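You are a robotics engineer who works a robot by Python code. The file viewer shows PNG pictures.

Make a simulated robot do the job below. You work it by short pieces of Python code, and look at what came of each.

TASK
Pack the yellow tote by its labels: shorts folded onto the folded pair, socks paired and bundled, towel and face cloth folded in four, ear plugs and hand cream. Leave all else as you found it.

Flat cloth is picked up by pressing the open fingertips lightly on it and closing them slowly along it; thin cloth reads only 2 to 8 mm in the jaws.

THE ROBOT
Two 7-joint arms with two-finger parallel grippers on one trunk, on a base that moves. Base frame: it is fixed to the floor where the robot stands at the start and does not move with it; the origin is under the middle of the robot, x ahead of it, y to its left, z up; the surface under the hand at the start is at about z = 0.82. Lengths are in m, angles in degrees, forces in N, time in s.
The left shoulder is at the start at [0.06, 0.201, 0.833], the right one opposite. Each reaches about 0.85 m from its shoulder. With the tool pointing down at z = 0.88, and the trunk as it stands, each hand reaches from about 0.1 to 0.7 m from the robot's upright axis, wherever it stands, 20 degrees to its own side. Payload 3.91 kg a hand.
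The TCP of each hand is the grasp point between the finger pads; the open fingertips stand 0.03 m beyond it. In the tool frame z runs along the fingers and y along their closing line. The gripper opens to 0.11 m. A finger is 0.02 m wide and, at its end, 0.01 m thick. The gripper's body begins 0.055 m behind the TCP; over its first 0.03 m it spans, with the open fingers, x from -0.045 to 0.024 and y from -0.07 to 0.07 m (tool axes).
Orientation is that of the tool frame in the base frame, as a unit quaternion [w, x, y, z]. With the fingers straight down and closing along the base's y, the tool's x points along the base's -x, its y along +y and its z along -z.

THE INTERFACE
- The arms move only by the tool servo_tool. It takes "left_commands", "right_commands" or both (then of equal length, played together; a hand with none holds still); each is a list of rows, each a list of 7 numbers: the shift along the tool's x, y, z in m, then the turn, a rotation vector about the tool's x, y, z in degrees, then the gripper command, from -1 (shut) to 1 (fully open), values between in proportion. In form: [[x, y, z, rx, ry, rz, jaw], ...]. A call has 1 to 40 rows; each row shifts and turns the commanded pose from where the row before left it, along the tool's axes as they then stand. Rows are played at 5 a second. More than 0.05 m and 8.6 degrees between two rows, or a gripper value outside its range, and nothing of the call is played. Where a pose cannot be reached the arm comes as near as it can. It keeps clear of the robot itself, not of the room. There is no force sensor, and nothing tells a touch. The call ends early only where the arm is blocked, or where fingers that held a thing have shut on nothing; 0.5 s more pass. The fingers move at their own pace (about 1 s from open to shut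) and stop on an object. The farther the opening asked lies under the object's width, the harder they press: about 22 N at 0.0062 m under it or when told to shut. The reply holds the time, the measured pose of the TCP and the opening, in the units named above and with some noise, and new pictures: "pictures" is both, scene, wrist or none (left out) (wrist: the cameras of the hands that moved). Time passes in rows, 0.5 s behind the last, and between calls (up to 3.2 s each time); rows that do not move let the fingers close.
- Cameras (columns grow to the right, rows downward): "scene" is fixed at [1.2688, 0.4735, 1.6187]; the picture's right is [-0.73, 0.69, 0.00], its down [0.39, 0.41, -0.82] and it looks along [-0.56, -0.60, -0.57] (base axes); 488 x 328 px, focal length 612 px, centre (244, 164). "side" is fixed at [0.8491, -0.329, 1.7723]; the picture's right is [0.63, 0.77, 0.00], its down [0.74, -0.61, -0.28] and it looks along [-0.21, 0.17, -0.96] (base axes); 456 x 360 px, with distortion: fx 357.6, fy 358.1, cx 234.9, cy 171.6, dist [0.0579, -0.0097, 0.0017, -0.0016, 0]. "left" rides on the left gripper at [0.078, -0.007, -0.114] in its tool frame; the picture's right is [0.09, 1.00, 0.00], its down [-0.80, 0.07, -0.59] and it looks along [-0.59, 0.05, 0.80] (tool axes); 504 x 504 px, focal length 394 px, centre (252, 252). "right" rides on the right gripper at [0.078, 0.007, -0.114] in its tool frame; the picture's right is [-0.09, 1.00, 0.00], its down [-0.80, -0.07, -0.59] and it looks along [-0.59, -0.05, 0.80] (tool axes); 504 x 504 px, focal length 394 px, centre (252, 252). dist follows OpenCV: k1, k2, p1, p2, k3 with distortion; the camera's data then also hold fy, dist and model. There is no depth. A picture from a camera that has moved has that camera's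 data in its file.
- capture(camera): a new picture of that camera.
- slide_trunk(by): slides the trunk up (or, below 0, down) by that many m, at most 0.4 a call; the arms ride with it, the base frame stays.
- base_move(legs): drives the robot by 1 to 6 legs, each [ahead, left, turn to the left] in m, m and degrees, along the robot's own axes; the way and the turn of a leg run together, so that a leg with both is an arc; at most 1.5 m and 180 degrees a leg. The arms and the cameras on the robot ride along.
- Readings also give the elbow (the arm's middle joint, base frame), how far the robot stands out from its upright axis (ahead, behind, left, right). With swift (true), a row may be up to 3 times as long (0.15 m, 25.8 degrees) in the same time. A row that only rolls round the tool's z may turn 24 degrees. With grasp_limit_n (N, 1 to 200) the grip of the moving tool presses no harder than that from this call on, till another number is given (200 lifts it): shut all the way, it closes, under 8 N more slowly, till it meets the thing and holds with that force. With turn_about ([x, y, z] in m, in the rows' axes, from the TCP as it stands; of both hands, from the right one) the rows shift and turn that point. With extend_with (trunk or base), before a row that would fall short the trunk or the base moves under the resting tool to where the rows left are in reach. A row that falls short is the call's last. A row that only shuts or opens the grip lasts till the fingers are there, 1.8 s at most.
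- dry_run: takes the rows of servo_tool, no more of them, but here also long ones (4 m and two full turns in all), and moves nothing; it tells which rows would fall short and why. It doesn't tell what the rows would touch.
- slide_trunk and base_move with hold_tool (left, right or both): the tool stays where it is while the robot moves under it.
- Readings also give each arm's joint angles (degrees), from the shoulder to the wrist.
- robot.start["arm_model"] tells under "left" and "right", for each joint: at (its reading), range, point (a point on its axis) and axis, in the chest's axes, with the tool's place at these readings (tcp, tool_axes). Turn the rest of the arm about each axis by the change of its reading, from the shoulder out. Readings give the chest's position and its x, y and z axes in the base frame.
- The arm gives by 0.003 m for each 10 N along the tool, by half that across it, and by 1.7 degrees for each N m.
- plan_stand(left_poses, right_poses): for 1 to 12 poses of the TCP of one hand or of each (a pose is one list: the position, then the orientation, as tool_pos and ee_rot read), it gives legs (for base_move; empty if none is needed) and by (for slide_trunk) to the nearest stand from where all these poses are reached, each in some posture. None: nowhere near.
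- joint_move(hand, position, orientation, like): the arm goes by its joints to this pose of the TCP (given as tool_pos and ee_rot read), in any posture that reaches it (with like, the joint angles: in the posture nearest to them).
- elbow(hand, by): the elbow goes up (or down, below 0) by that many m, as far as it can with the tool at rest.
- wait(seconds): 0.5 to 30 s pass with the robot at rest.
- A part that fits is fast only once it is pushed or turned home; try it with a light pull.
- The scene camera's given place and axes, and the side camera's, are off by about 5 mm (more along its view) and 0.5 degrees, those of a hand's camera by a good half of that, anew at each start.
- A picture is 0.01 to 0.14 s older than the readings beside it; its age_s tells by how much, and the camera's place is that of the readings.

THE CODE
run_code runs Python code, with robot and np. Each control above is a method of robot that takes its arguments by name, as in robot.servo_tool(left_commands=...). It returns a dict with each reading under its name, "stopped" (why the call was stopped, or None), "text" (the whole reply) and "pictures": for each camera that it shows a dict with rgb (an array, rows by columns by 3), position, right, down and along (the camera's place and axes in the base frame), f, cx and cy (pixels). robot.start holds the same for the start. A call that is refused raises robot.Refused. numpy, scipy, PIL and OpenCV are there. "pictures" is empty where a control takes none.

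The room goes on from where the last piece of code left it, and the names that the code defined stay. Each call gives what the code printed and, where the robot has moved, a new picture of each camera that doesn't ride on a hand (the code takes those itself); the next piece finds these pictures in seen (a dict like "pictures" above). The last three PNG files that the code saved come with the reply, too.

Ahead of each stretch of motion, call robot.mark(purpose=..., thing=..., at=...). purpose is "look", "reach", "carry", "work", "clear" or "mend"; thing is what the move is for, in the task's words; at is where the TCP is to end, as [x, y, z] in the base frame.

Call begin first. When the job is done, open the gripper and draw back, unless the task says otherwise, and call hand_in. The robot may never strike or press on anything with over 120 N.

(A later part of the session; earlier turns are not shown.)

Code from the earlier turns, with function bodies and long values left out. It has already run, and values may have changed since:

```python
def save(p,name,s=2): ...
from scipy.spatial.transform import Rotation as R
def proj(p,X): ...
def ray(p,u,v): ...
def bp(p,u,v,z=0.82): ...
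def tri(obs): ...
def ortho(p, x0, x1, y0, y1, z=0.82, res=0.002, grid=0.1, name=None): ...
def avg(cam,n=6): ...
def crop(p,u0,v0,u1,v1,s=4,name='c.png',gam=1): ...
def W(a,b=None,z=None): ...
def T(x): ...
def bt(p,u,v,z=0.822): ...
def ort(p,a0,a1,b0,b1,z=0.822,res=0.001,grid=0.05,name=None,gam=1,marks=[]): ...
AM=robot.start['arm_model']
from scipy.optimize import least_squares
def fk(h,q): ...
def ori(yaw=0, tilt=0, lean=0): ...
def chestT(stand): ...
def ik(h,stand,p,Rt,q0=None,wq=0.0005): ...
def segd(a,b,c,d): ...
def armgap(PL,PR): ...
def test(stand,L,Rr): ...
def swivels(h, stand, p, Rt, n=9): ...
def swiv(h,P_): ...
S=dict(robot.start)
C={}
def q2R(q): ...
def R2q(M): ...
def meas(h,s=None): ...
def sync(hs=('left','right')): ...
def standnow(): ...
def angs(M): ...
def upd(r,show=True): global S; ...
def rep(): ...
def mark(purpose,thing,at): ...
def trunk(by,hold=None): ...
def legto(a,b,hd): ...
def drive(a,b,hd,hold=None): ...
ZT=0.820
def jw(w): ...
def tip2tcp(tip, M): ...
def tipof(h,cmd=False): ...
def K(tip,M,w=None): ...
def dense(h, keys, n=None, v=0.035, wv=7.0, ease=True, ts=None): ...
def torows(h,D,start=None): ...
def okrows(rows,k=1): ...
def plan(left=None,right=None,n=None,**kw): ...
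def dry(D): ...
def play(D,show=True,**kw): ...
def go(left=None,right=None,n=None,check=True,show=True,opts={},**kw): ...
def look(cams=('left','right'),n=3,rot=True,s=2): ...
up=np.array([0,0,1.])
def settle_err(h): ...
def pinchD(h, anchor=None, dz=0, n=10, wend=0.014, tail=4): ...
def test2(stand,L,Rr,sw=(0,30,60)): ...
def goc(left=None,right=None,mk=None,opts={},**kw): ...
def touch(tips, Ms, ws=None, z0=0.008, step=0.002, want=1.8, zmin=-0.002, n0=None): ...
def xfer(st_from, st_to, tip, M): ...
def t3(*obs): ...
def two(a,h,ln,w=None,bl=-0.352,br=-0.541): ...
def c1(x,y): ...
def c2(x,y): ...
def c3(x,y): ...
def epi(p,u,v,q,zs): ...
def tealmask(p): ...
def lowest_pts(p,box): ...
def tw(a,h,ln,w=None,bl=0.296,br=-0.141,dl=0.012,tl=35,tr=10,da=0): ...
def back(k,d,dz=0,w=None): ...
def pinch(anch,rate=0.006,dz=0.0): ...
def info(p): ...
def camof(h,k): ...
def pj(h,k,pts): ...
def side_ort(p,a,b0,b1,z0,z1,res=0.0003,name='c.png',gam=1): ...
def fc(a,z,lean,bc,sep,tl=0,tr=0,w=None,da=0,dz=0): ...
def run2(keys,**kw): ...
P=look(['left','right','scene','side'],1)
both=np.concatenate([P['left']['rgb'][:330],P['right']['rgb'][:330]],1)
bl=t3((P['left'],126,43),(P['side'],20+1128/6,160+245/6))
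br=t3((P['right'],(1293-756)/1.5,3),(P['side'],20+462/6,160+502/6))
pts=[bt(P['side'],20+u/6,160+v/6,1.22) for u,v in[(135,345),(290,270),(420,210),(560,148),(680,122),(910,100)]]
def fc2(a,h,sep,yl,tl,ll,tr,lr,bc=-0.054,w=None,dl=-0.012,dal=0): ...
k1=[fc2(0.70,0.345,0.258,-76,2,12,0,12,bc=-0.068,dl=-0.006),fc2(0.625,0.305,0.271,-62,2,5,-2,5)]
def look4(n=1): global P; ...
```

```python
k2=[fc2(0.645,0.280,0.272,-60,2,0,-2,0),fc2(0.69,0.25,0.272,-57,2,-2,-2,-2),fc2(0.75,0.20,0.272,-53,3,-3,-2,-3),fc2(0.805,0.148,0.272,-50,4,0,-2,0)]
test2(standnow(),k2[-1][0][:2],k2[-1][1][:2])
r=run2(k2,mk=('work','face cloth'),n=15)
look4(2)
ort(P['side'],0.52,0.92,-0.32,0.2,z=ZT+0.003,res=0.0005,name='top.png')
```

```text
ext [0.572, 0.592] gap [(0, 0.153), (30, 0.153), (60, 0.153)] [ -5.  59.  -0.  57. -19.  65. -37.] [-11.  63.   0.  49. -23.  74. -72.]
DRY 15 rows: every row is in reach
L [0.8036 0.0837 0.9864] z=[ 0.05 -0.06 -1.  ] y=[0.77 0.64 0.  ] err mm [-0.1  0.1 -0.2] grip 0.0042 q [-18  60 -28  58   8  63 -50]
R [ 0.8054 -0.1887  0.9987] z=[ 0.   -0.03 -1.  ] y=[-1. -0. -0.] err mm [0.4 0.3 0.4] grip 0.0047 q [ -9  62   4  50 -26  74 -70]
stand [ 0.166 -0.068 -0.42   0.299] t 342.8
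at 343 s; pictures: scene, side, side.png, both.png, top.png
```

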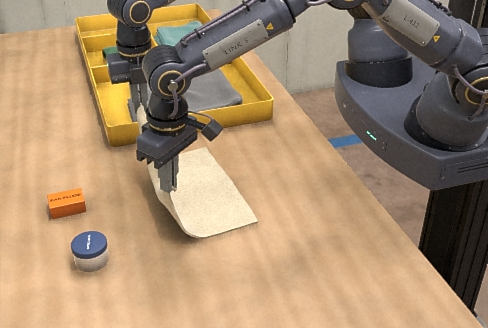

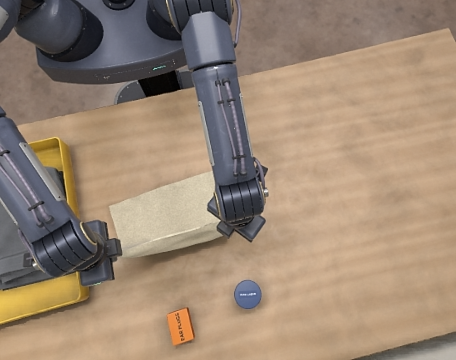

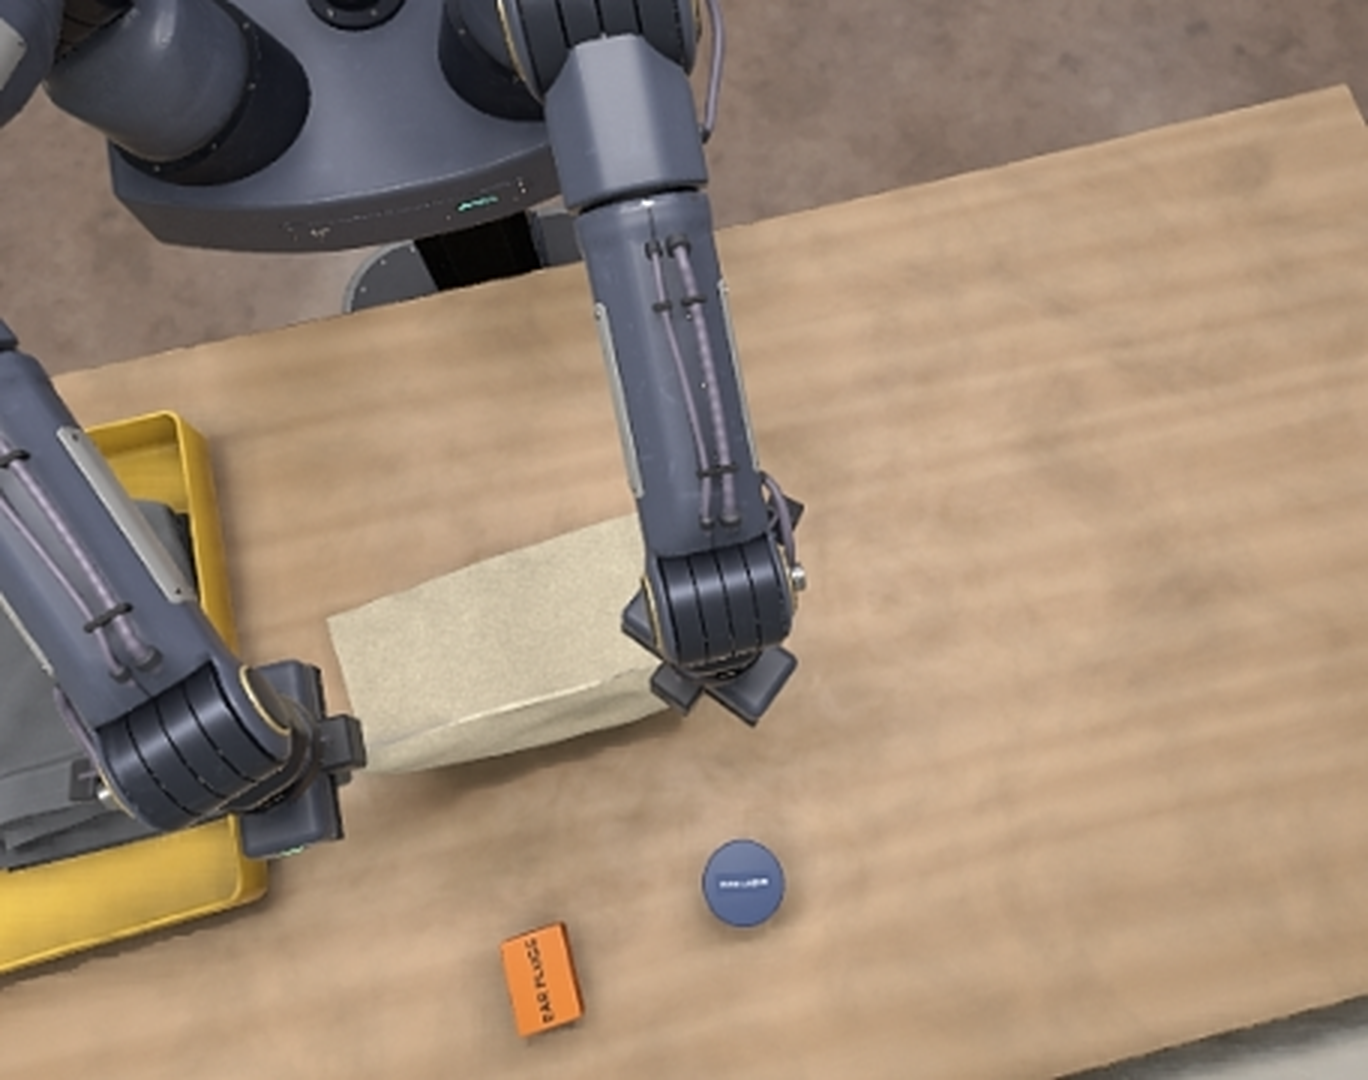

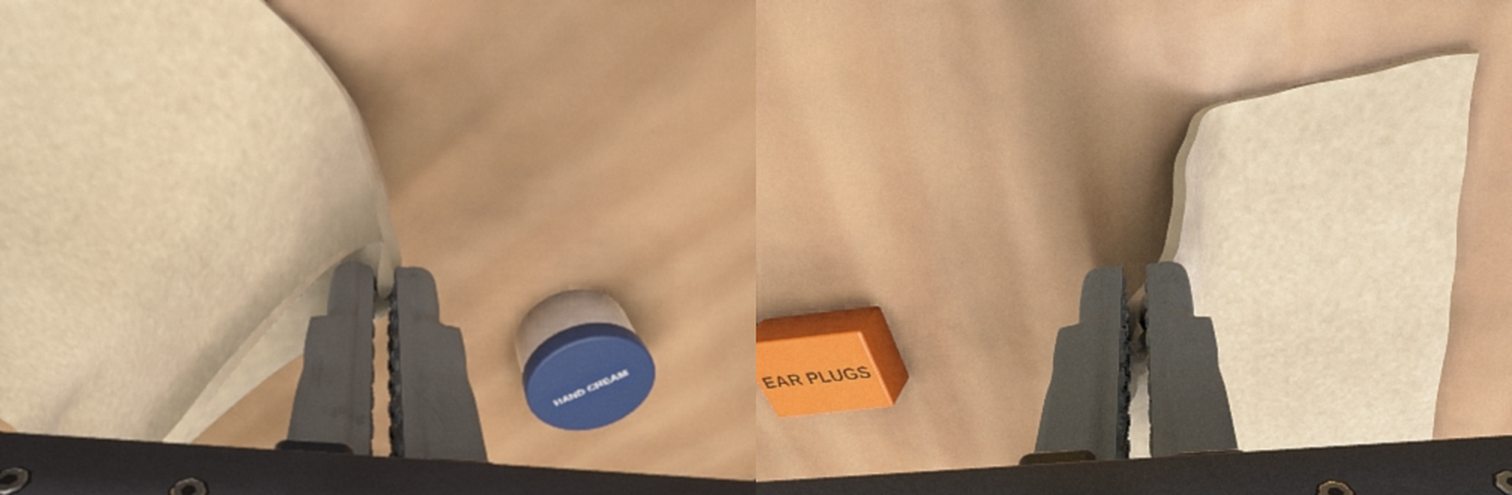

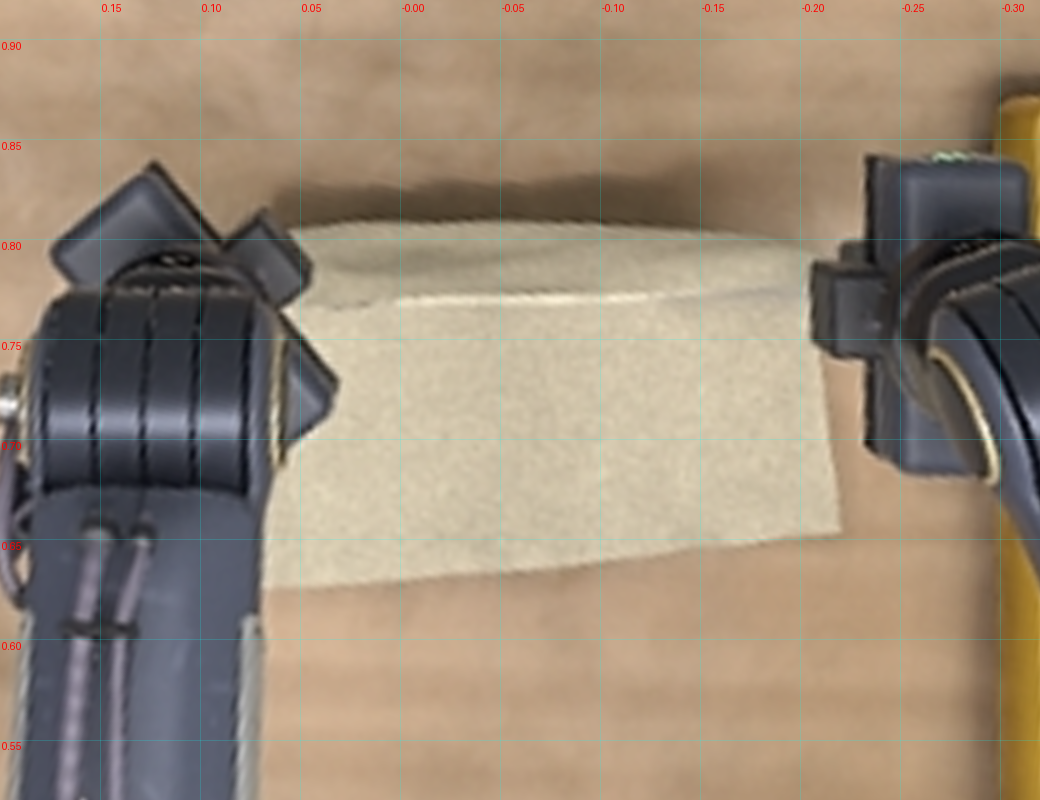

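```python
crop(P['scene'],235,205,275,235,20,'c1.png')
cRb=bt(P['right'],(1478-756)/1.5,53/1.5,0.824); print(cRb, bt(P['side'],328/3,618/3,0.824), bt(P['scene'],258.5,221.5,0.824), bt(P['scene'],203,147.5,0.824))
def fk2(tL,tR,yl,tl,ll,yr,tr,lr,w=None):
    return K([tL[0],tL[1],ZT+tL[2]],ori(yl,tl,ll),w),K([tR[0],tR[1],ZT+tR[2]],ori(yr,tr,-lr),w)
k3=[fk2((0.755,0.080,0.124),(0.768,-0.194,0.132),-42,6,2,92,-2,9),
    fk2((0.700,0.075,0.098),(0.722,-0.200,0.104),-30,10,2,94,-3,22),
    fk2((0.655,0.070,0.052),(0.685,-0.206,0.058),-20,14,0,95,-4,34)]
kf=fk2((0.640,0.068,0.016),(0.672,-0.208,0.02),-14,16,0,95,-4,40)
test2(standnow(),kf[0][:2],kf[1][:2])
D=plan([k[0] for k in k3+[kf]],[k[1] for k in k3+[kf]]); r=dry(D)
```

```text
[ 0.6547 -0.2207  0.824 ] [ 0.6543 -0.2186  0.824 ] [0.6252 0.0762 0.824 ] [ 0.6605 -0.2221  0.824 ]
  ext [0.361, 0.324] gap [(30, 0.153), (60, 0.153)] [ -4.  50.  -1. 113. -82.  16.  67.] [   4.   58.    9.  120. -148.   46.   45.]
DRY 8 rows: every row is in reach
at 343 s; pictures: scene, side, c1.png
```

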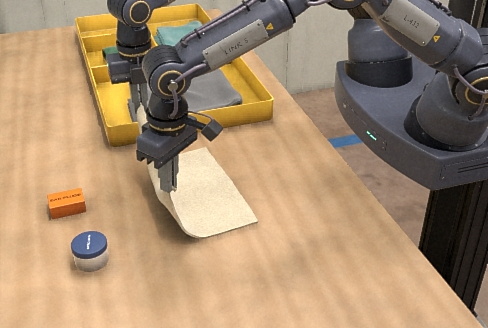

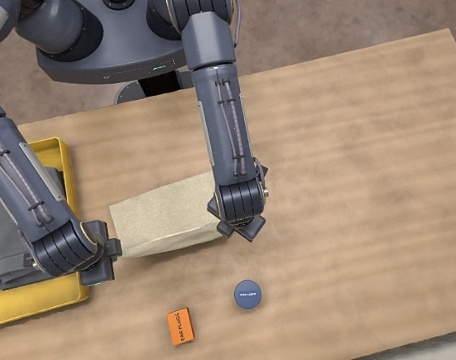

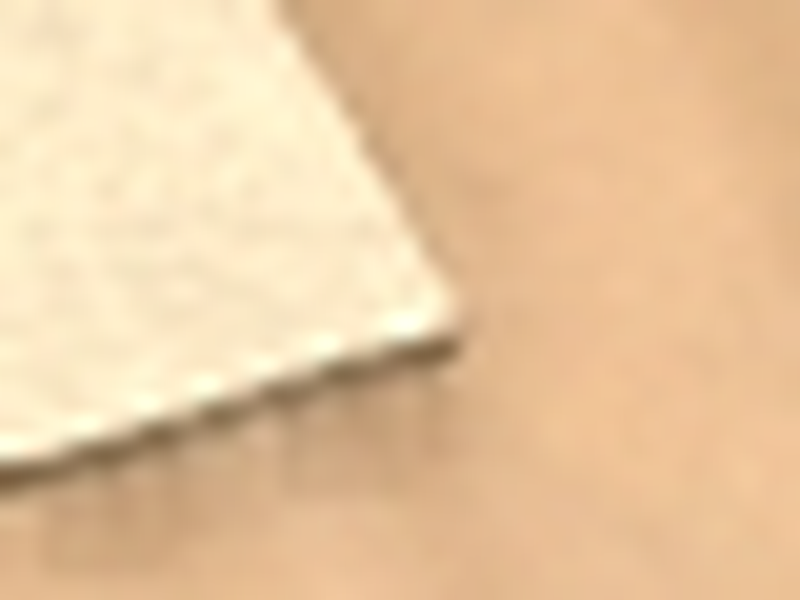

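```python
def track(h,D,stand=None):
    stand=stand or standnow(); c,Rc=chestT(stand); q=np.array(S[h+'_joint angles'],float); rg=np.array(AM[h]['range']); out=[]
    for p,M,_ in D:
        pl=Rc.T@(np.array(p)-c); Rl=Rc.T@M; q0=q.copy()
        def f(x):
            P_,Rm=fk(h,x); return np.r_[(P_[-1]-pl)*30,R.from_matrix(Rm.T@Rl).as_rotvec()*6,0.001*(x-q0)]
        q=least_squares(f,np.clip(q,rg[:,0]+1.1,rg[:,1]-1.1),bounds=(rg[:,0]+1,rg[:,1]-1)).x; out.append(q.copy())
    return np.round(out).astype(int)
D=plan([k[0] for k in k3+[kf]],[k[1] for k in k3+[kf]],n=14)
print(np.c_[track('left',D['left']),track('right',D['right'])])
```

```text
[[ -18   61  -28   58    8   63  -49   -9   62    4   51  -27   72  -70]
 [ -20   59  -29   63    8   59  -48   -9   59    4   59  -28   66  -68]
 [ -22   56  -30   71    8   54  -45   -9   55    3   69  -30   57  -66]
 [ -24   54  -31   77    9   49  -43  -10   51    1   78  -32   49  -62]
 [ -26   52  -32   83   10   44  -40  -12   48   -1   86  -36   41  -58]
 [ -27   51  -33   89   11   39  -37  -15   46   -5   93  -40   32  -53]
 [ -29   50  -33   94   13   34  -35  -19   46  -12  100  -44   23  -46]
 [ -29   49  -33   99   14   29  -33  -27   47  -22  105  -47   13  -39]
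 [ -29   49  -32  103   16   24  -32  -24   47  -18  111  -95   12    7]
 [ -28   49  -31  107   18   19  -32  -12   48   -4  115 -122   24   28]
 [ -27   50  -29  109   20   14  -31   -6   50    1  118 -135   32   38]
 [ -25   52  -27  112   22    8  -30   -2   54    4  120 -143   39   44]
 [ -24   53  -25  112   23    5  -29    0   56    5  120 -148   43   48]
 [ -24   53  -25  113   23    4  -29    0   57    5  120 -150   44   49]]
at 343 s; pictures: none, as the robot has not moved
```

```python
k3=[fk2((0.755,0.080,0.124),(0.768,-0.194,0.132),-42,4,0,92,-3,6),
    fk2((0.700,0.075,0.098),(0.722,-0.200,0.104),-30,4,0,94,-5,14),
    fk2((0.655,0.070,0.050),(0.686,-0.206,0.055),-20,4,0,95,-7,21)]
kf=fk2((0.640,0.068,0.016),(0.672,-0.208,0.016),-14,4,0,95,-8,24)
D=plan([k[0] for k in k3+[kf]],[k[1] for k in k3+[kf]],n=10)
print(np.c_[track('left',D['left']),track('right',D['right'])][3:])
r=run2(k3,mk=('work','face cloth'),n=13)
look4(2)
ort(P['side'],0.52,0.92,-0.32,0.2,z=ZT+0.003,res=0.0005,name='top.png')
```

```text
[[-26  53 -33  82  10  48 -37 -12  49  -1  85 -35  44 -58]
 [-28  53 -34  88  12  43 -33 -15  48  -5  93 -40  36 -52]
 [-30  53 -35  93  13  39 -30 -19  48 -11 100 -44  27 -45]
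 [-31  54 -35  98  15  34 -27 -26  51 -20 105 -48  17 -37]
 [-31  56 -34 101  18  29 -25 -34  56 -31 108 -48   7 -32]
 [-30  58 -34 102  20  26 -23 -39  63 -38 110 -45  -2 -29]
 [-30  59 -33 103  21  25 -22 -41  66 -40 111 -43  -5 -29]]
DRY 13 rows: every row is in reach
L [0.653  0.0704 0.9008] z=[ 0.07 -0.02 -1.  ] y=[0.34 0.94 0.  ] err mm [-0.  -0.3  0.2] grip 0.0042 q [-31  54 -34 101  16  30 -25]
R [ 0.6751 -0.2033  0.9035] z=[ 0.37 -0.09 -0.93] y=[-0.93 -0.08 -0.36] err mm [ 0.1 -0.  -0.4] grip 0.0047 q [-30  53 -25 107 -53  12 -30]
stand [ 0.166 -0.068 -0.42   0.299] t 346.3
at 346 s; pictures: scene, side, side.png, both.png, top.png
```

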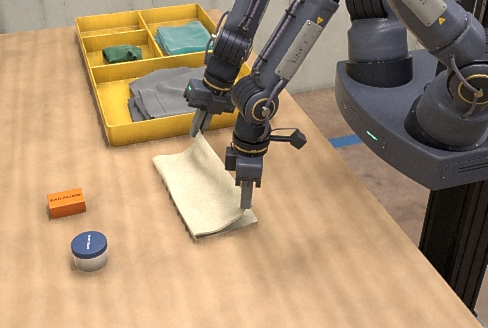

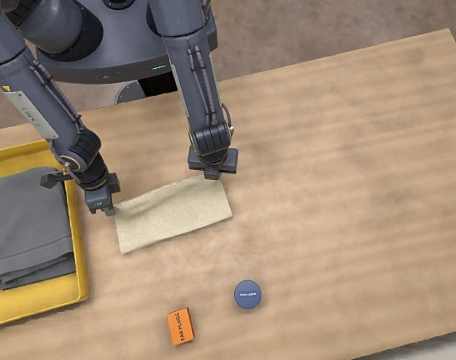

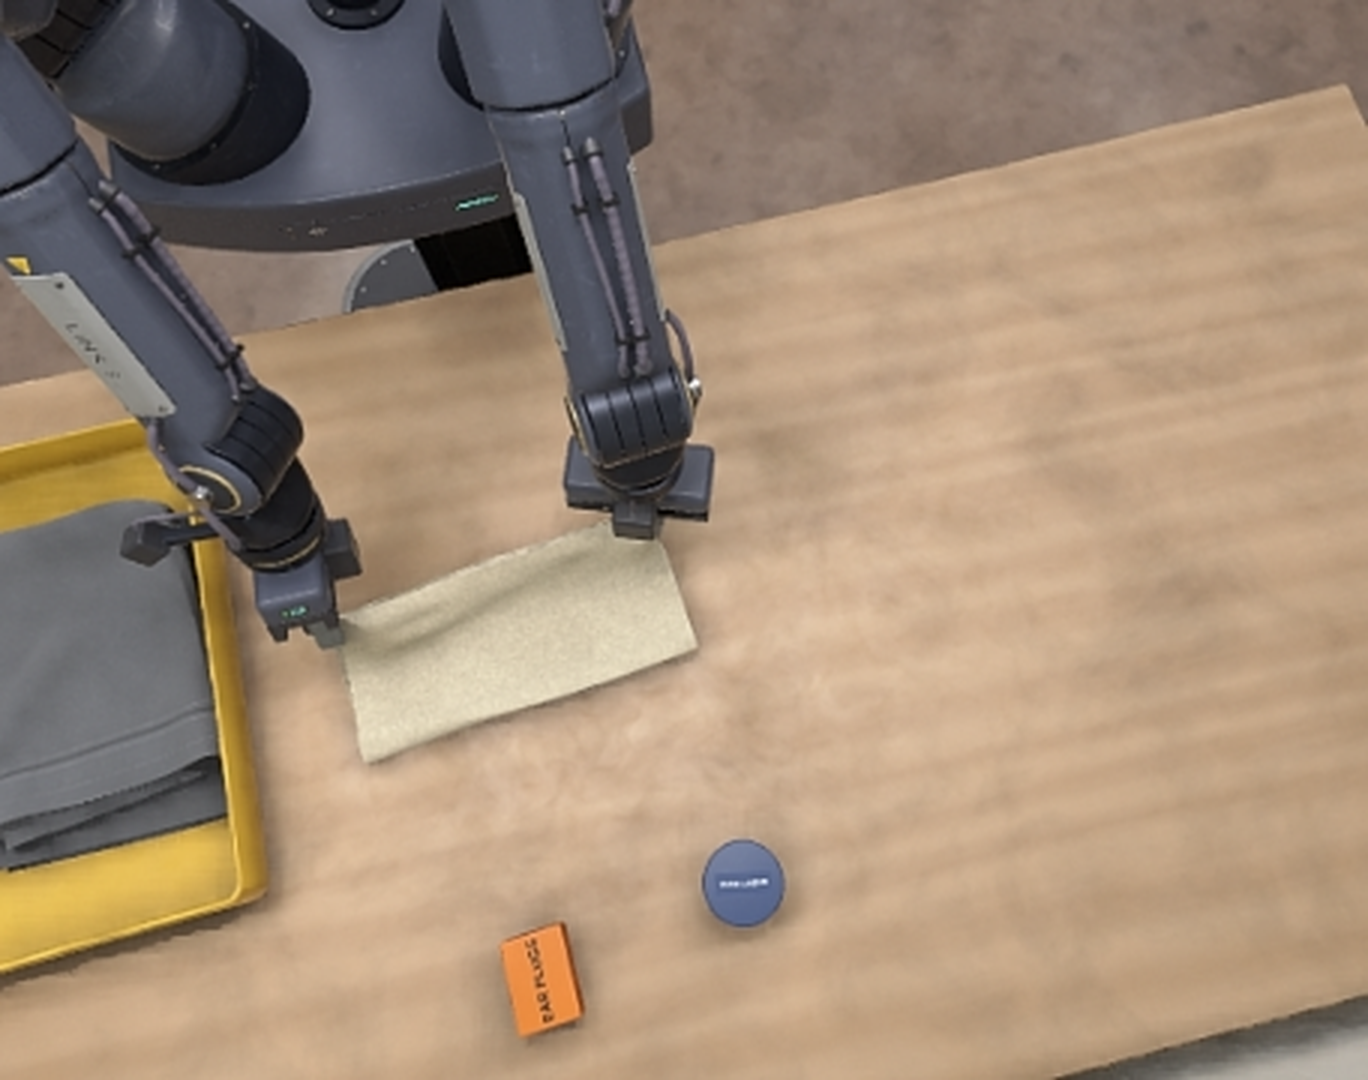

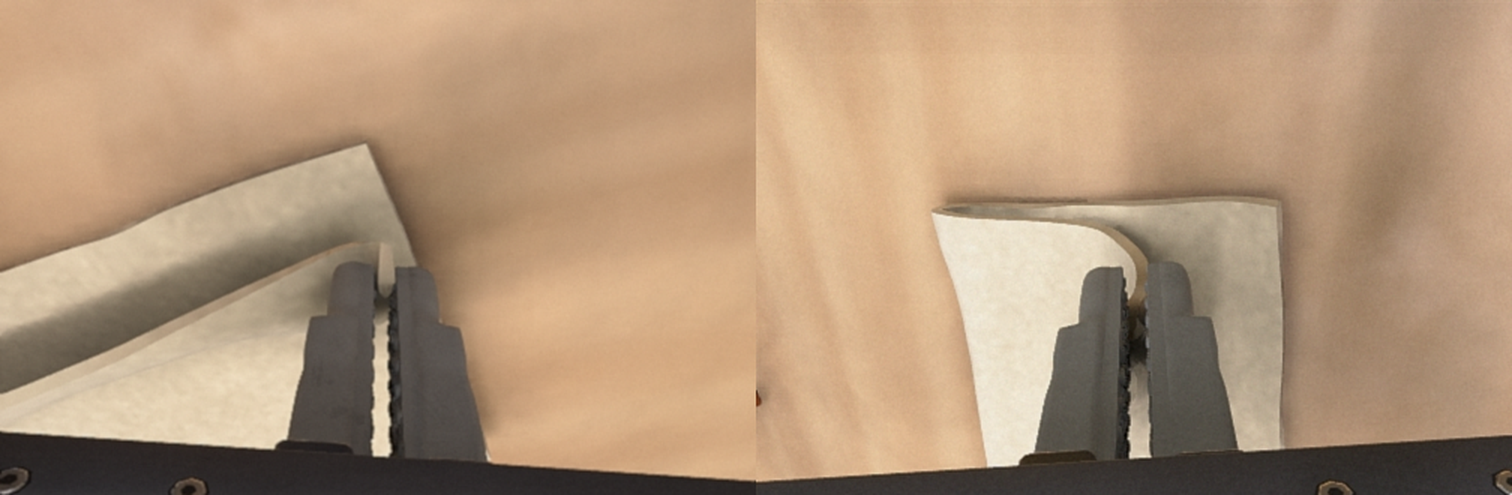

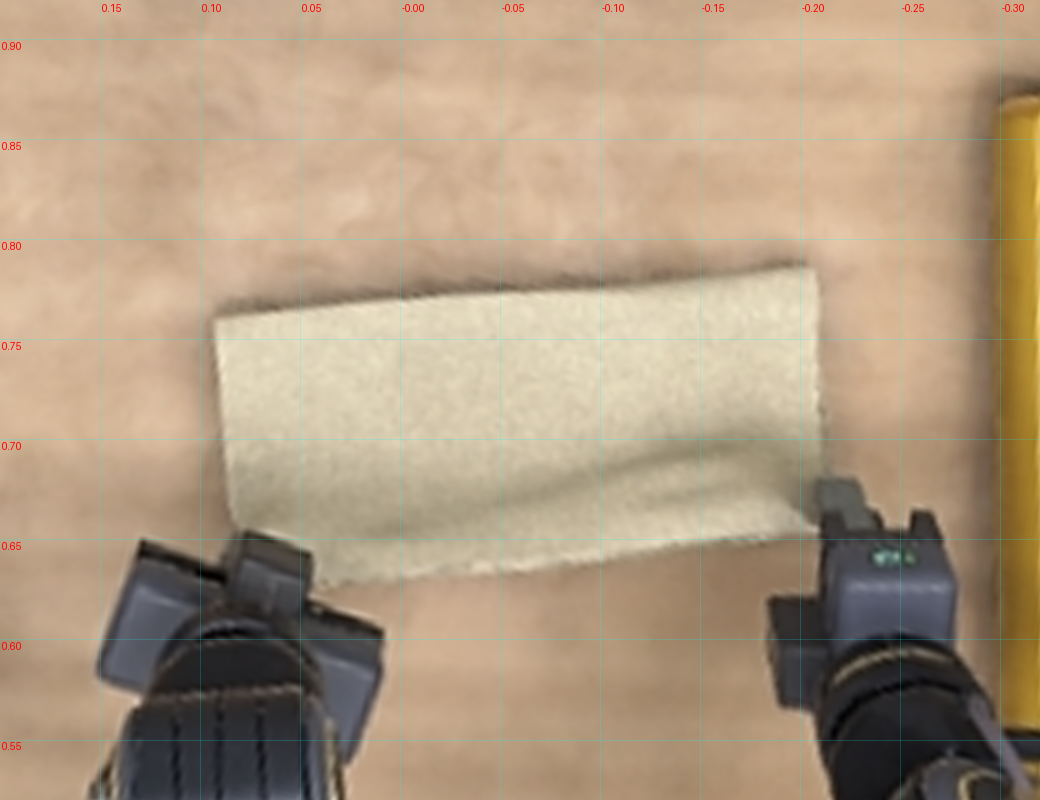

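```python
kf=fk2((0.636,0.068,0.014),(0.665,-0.209,0.018),-12,4,0,95,-8,23)
r=run2([kf],mk=('work','face cloth'),n=5)
mark('clear','face cloth',kf[0][0]+up*0.05)
go(left=[(kf[0][0],kf[0][1],0.032)],right=[(kf[1][0],kf[1][1],0.04)],n=3,show=False)
kl=[K([0.634,0.072,ZT+0.04],ori(-12,4,0),0.032),K([0.625,0.085,ZT+0.085],ori(-10,3,0),0.032)]
kr=[K([0.650,-0.210,ZT+0.045],ori(95,-7,-21),0.04),K([0.645,-0.205,ZT+0.09],ori(90,-4,-14),0.045)]
go(left=kl,right=kr,n=6)
look4(2)
ort(P['side'],0.52,0.92,-0.32,0.2,z=ZT+0.006,res=0.0005,name='top.png')
```

```text
DRY 5 rows: every row is in reach
L [0.634  0.069  0.8649] z=[ 0.07 -0.01 -1.  ] y=[ 0.21  0.98 -0.  ] err mm [0.1 0.5 0.3] grip 0.0042 q [-30  59 -34 104  22  24 -22]
R [ 0.654  -0.2055  0.8666] z=[ 0.4  -0.11 -0.91] y=[-0.92 -0.08 -0.39] err mm [ 0.9  0.4 -0. ] grip 0.0047 q [-42  65 -41 112 -51  -4 -21]
stand [ 0.166 -0.068 -0.42   0.3  ] t 347.9
L [0.6235 0.0852 0.9355] z=[ 0.05 -0.01 -1.  ] y=[ 0.17  0.98 -0.  ] err mm [ 0.  -0.1  0. ] grip 0.0322 q [-37  49 -41 107  18  33 -18]
R [ 0.638  -0.2031  0.9394] z=[ 0.25 -0.07 -0.97] y=[-0.97  0.   -0.25] err mm [ 0.2 -0.2 -0.3] grip 0.0450 q [-22  42 -12 111 -46  26 -37]
stand [ 0.166 -0.068 -0.42   0.3  ] t 351.0
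at 351 s; pictures: scene, side, side.png, both.png, top.png
```

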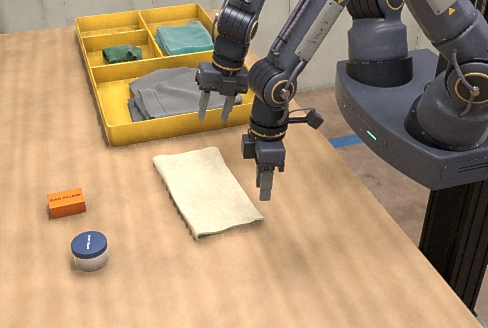

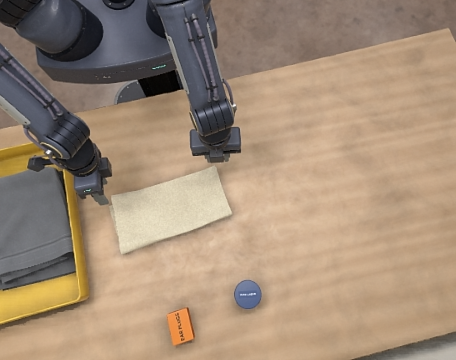

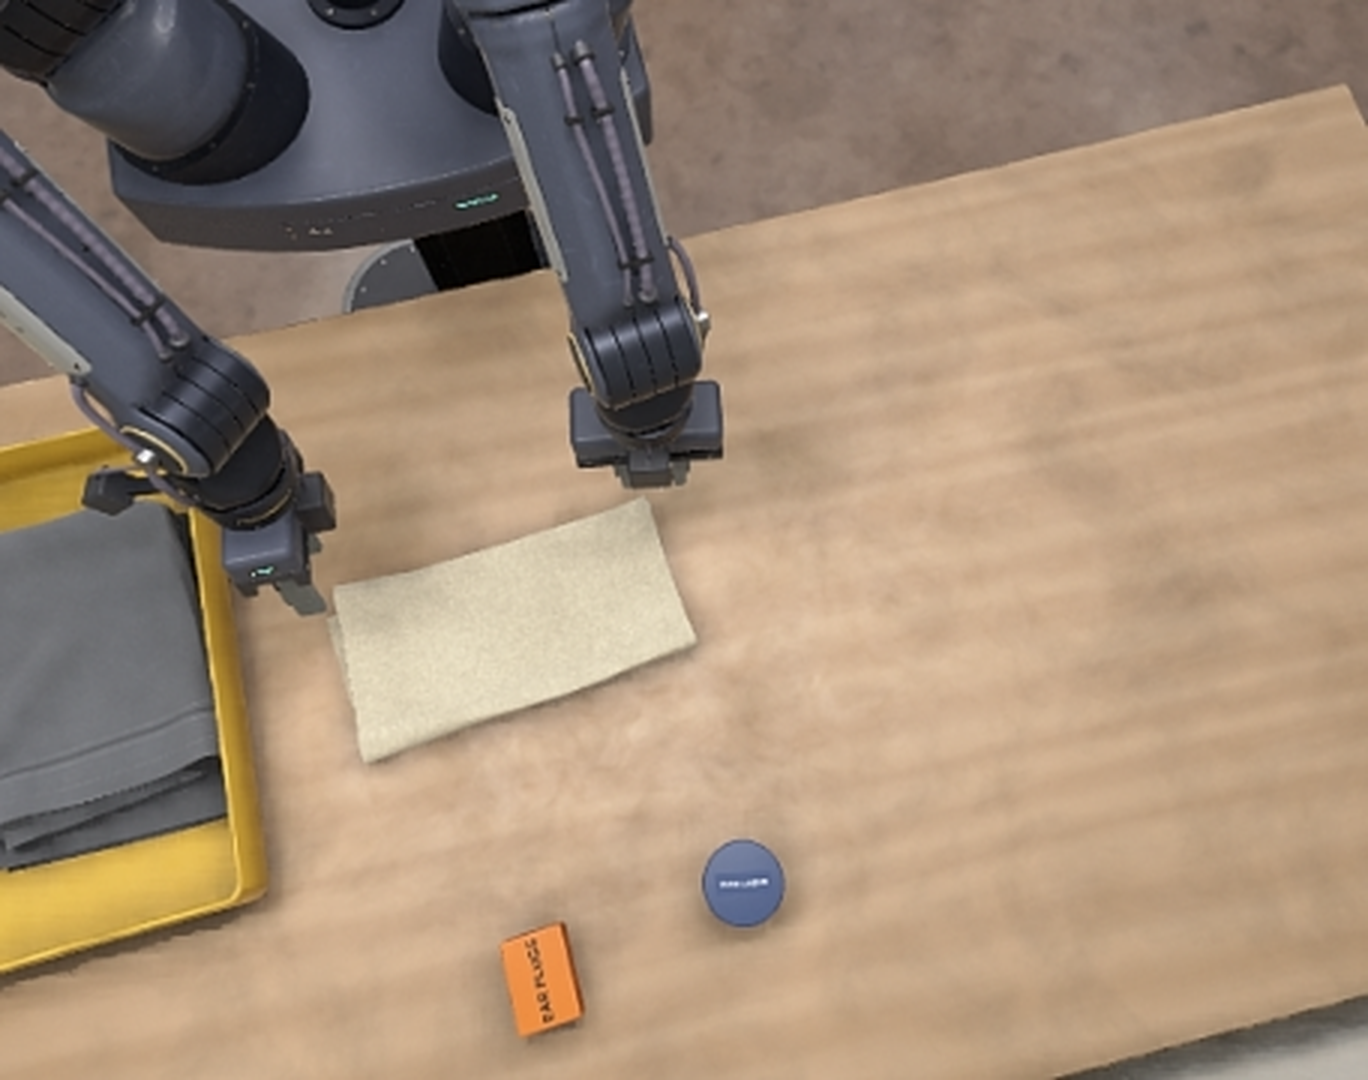

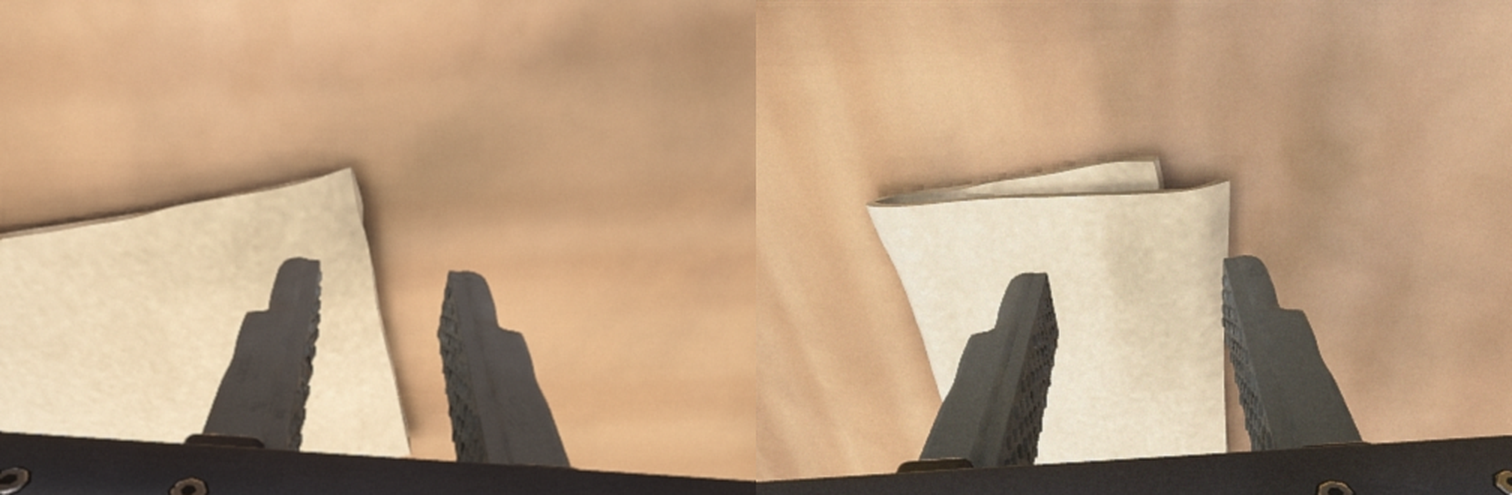

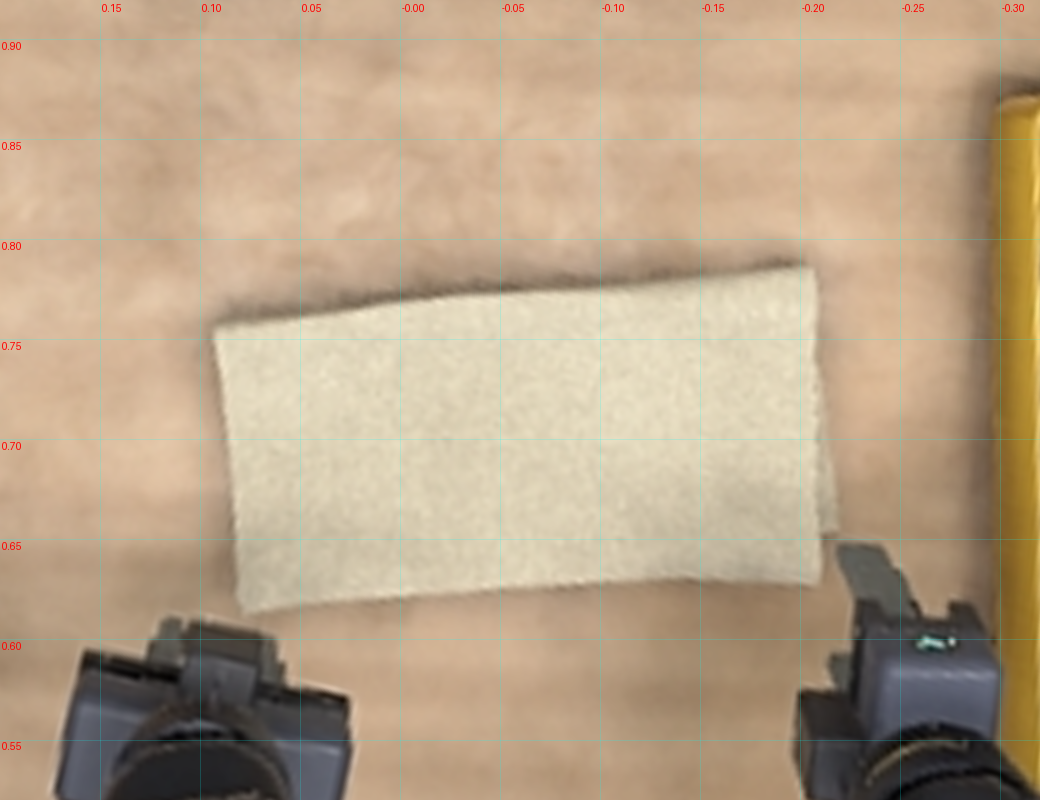

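```python
Mf=ori(5,0,0); cf=np.array([0.704,-0.070,ZT])
kl=[K([0.57,0.16,0.96],ori(-5,1,0),0.032),K([0.51,0.22,0.98],ori(0,0,0),0.032)]
kr=[K([0.675,-0.14,0.905],ori(48,-1,-6),0.06),K(cf+up*0.035,Mf,0.075)]
D=plan(kl,kr); r=dry(D)
if 'every row' in r['text']:
    mark('reach','face cloth',cf+up*0.033); play(D)
    touch({'right':cf},{'right':Mf},{'right':0.075},z0=0.0035,n0=4)
look4(2)
```

```text
DRY 15 rows: every row is in reach
L [0.5103 0.219  1.0097] z=[ 0.  0. -1.] y=[-0.  1.  0.] err mm [ 0.3 -1.  -0.3] grip 0.0322 q [-45  23 -66 124   3  39 -19]
R [ 0.7045 -0.0693  0.8844] z=[ 0.  0. -1.] y=[-0.09  1.    0.  ] err mm [ 0.5  0.7 -0.6] grip 0.0728 q [-29  68 -14  74  -7  47  22]
stand [ 0.166 -0.068 -0.42   0.3  ] t 355.0
{'right': 0.0035} {'right': 3.3}
at 356 s; pictures: scene, side, scene.png, side.png, both.png
```

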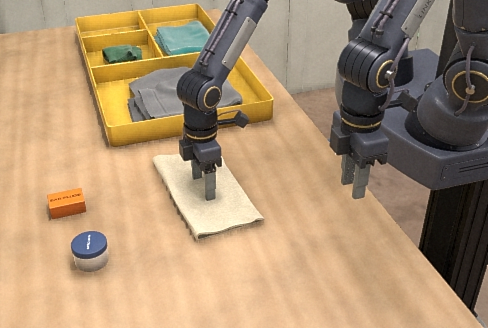

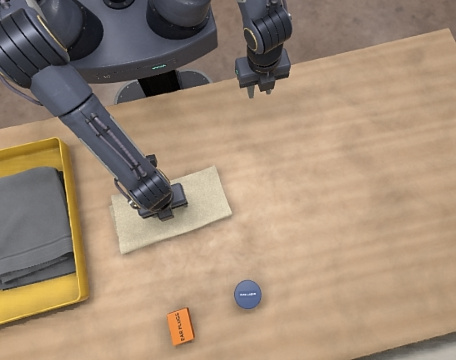

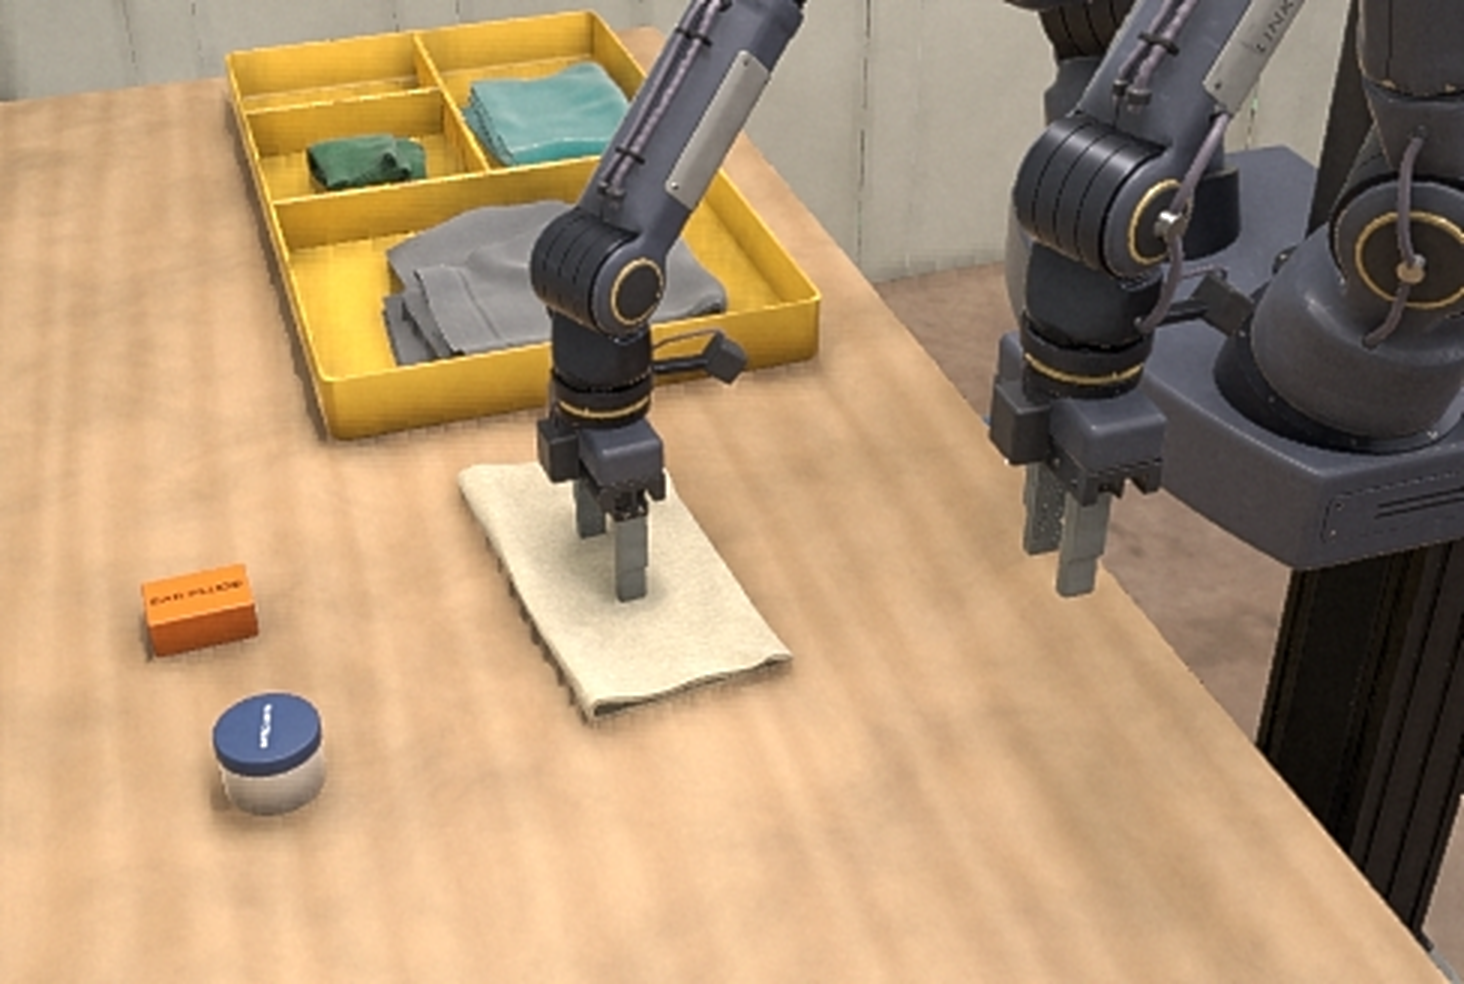

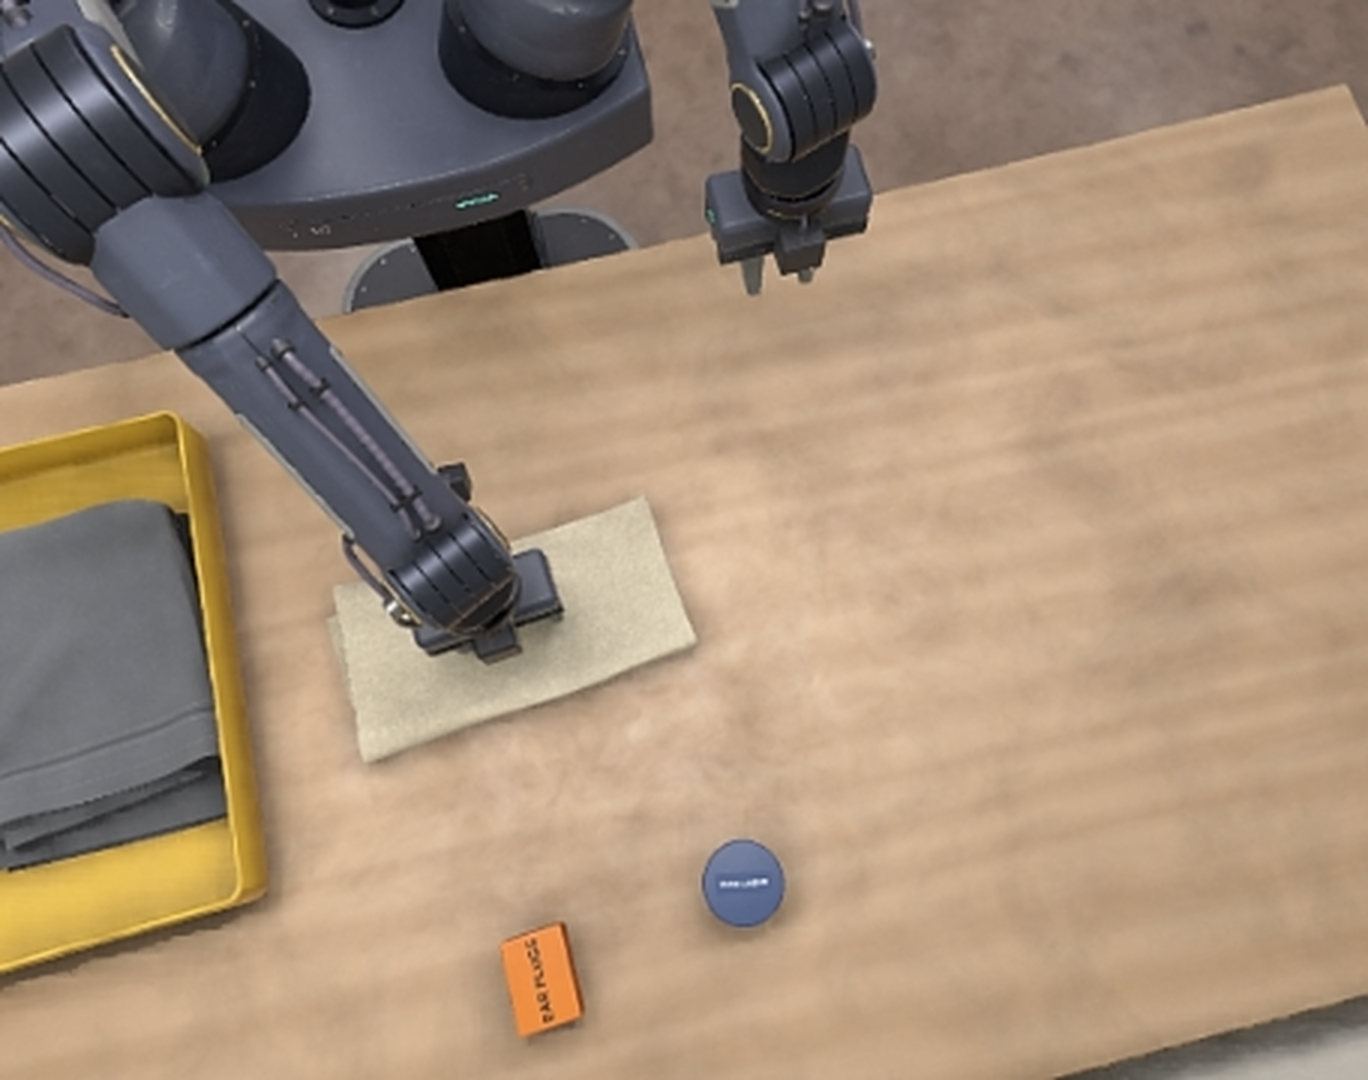

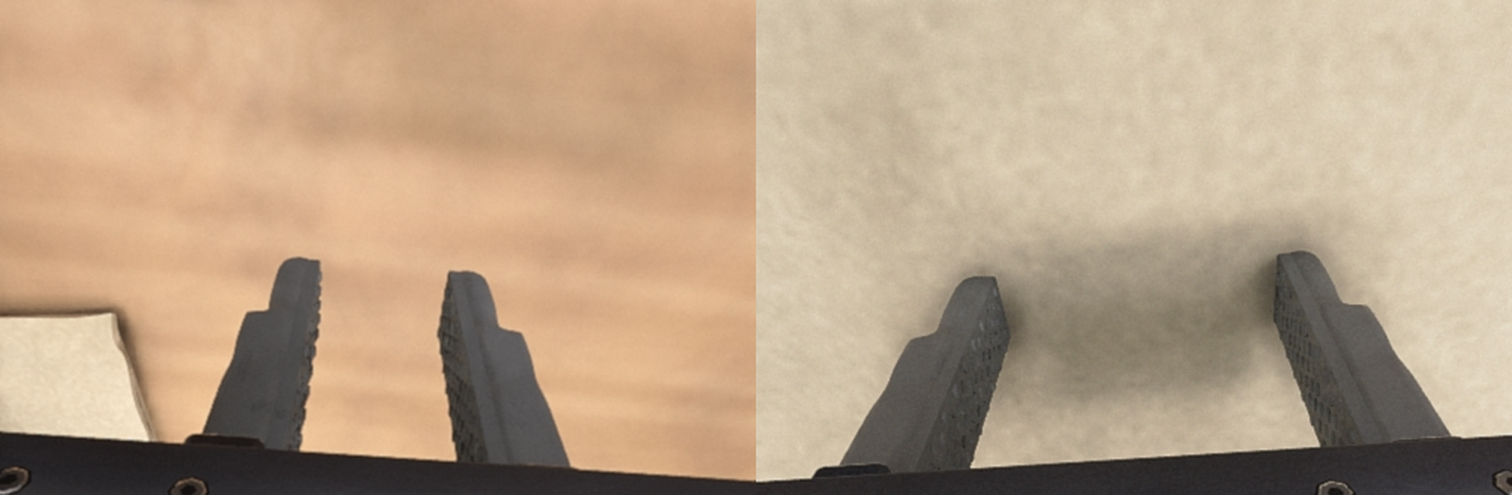

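```python
mark('work','face cloth',C['right'][0])
pinch({'right':None},dz=0.001)
if S['right_grip_width']>0.008:
    r=goc(None,[K([0.704,-0.070,0.90],Mf),K([0.69,-0.09,0.985],ori(4,0,0)),K([0.60,-0.19,1.03],ori(0,0,0))],mk=('work','face cloth'),n=15)
look4(2)
```

```text
L [0.5099 0.2191 1.0101] z=[ 0.  0. -1.] y=[-0.  1.  0.] err mm [-0.1 -0.9  0.1] grip 0.0322 q [-45  23 -66 124   3  40 -19]
R [ 0.7051 -0.0689  0.8564] z=[ 0.  0. -1.] y=[-0.09  1.    0.  ] err mm [1.1 1.1 1.9] grip 0.0086 q [-28  71 -14  73  -7  44  22]
stand [ 0.166 -0.068 -0.42   0.3  ] t 359.9
DRY 15 rows: every row is in reach
L [0.5101 0.2187 1.0102] z=[ 0.  0. -1.] y=[-0.  1.  0.] err mm [ 0.1 -1.3  0.2] grip 0.0322 q [-45  23 -66 124   3  40 -19]
R [ 0.6    -0.1893  1.0597] z=[ 0. -0. -1.] y=[-0.  1. -0.] err mm [ 0.   0.7 -0.3] grip 0.0086 q [-34  29 -20 103 -12  56  22]
stand [ 0.166 -0.068 -0.42   0.3  ] t 363.2
at 364 s; pictures: scene, side, scene.png, side.png, both.png
```

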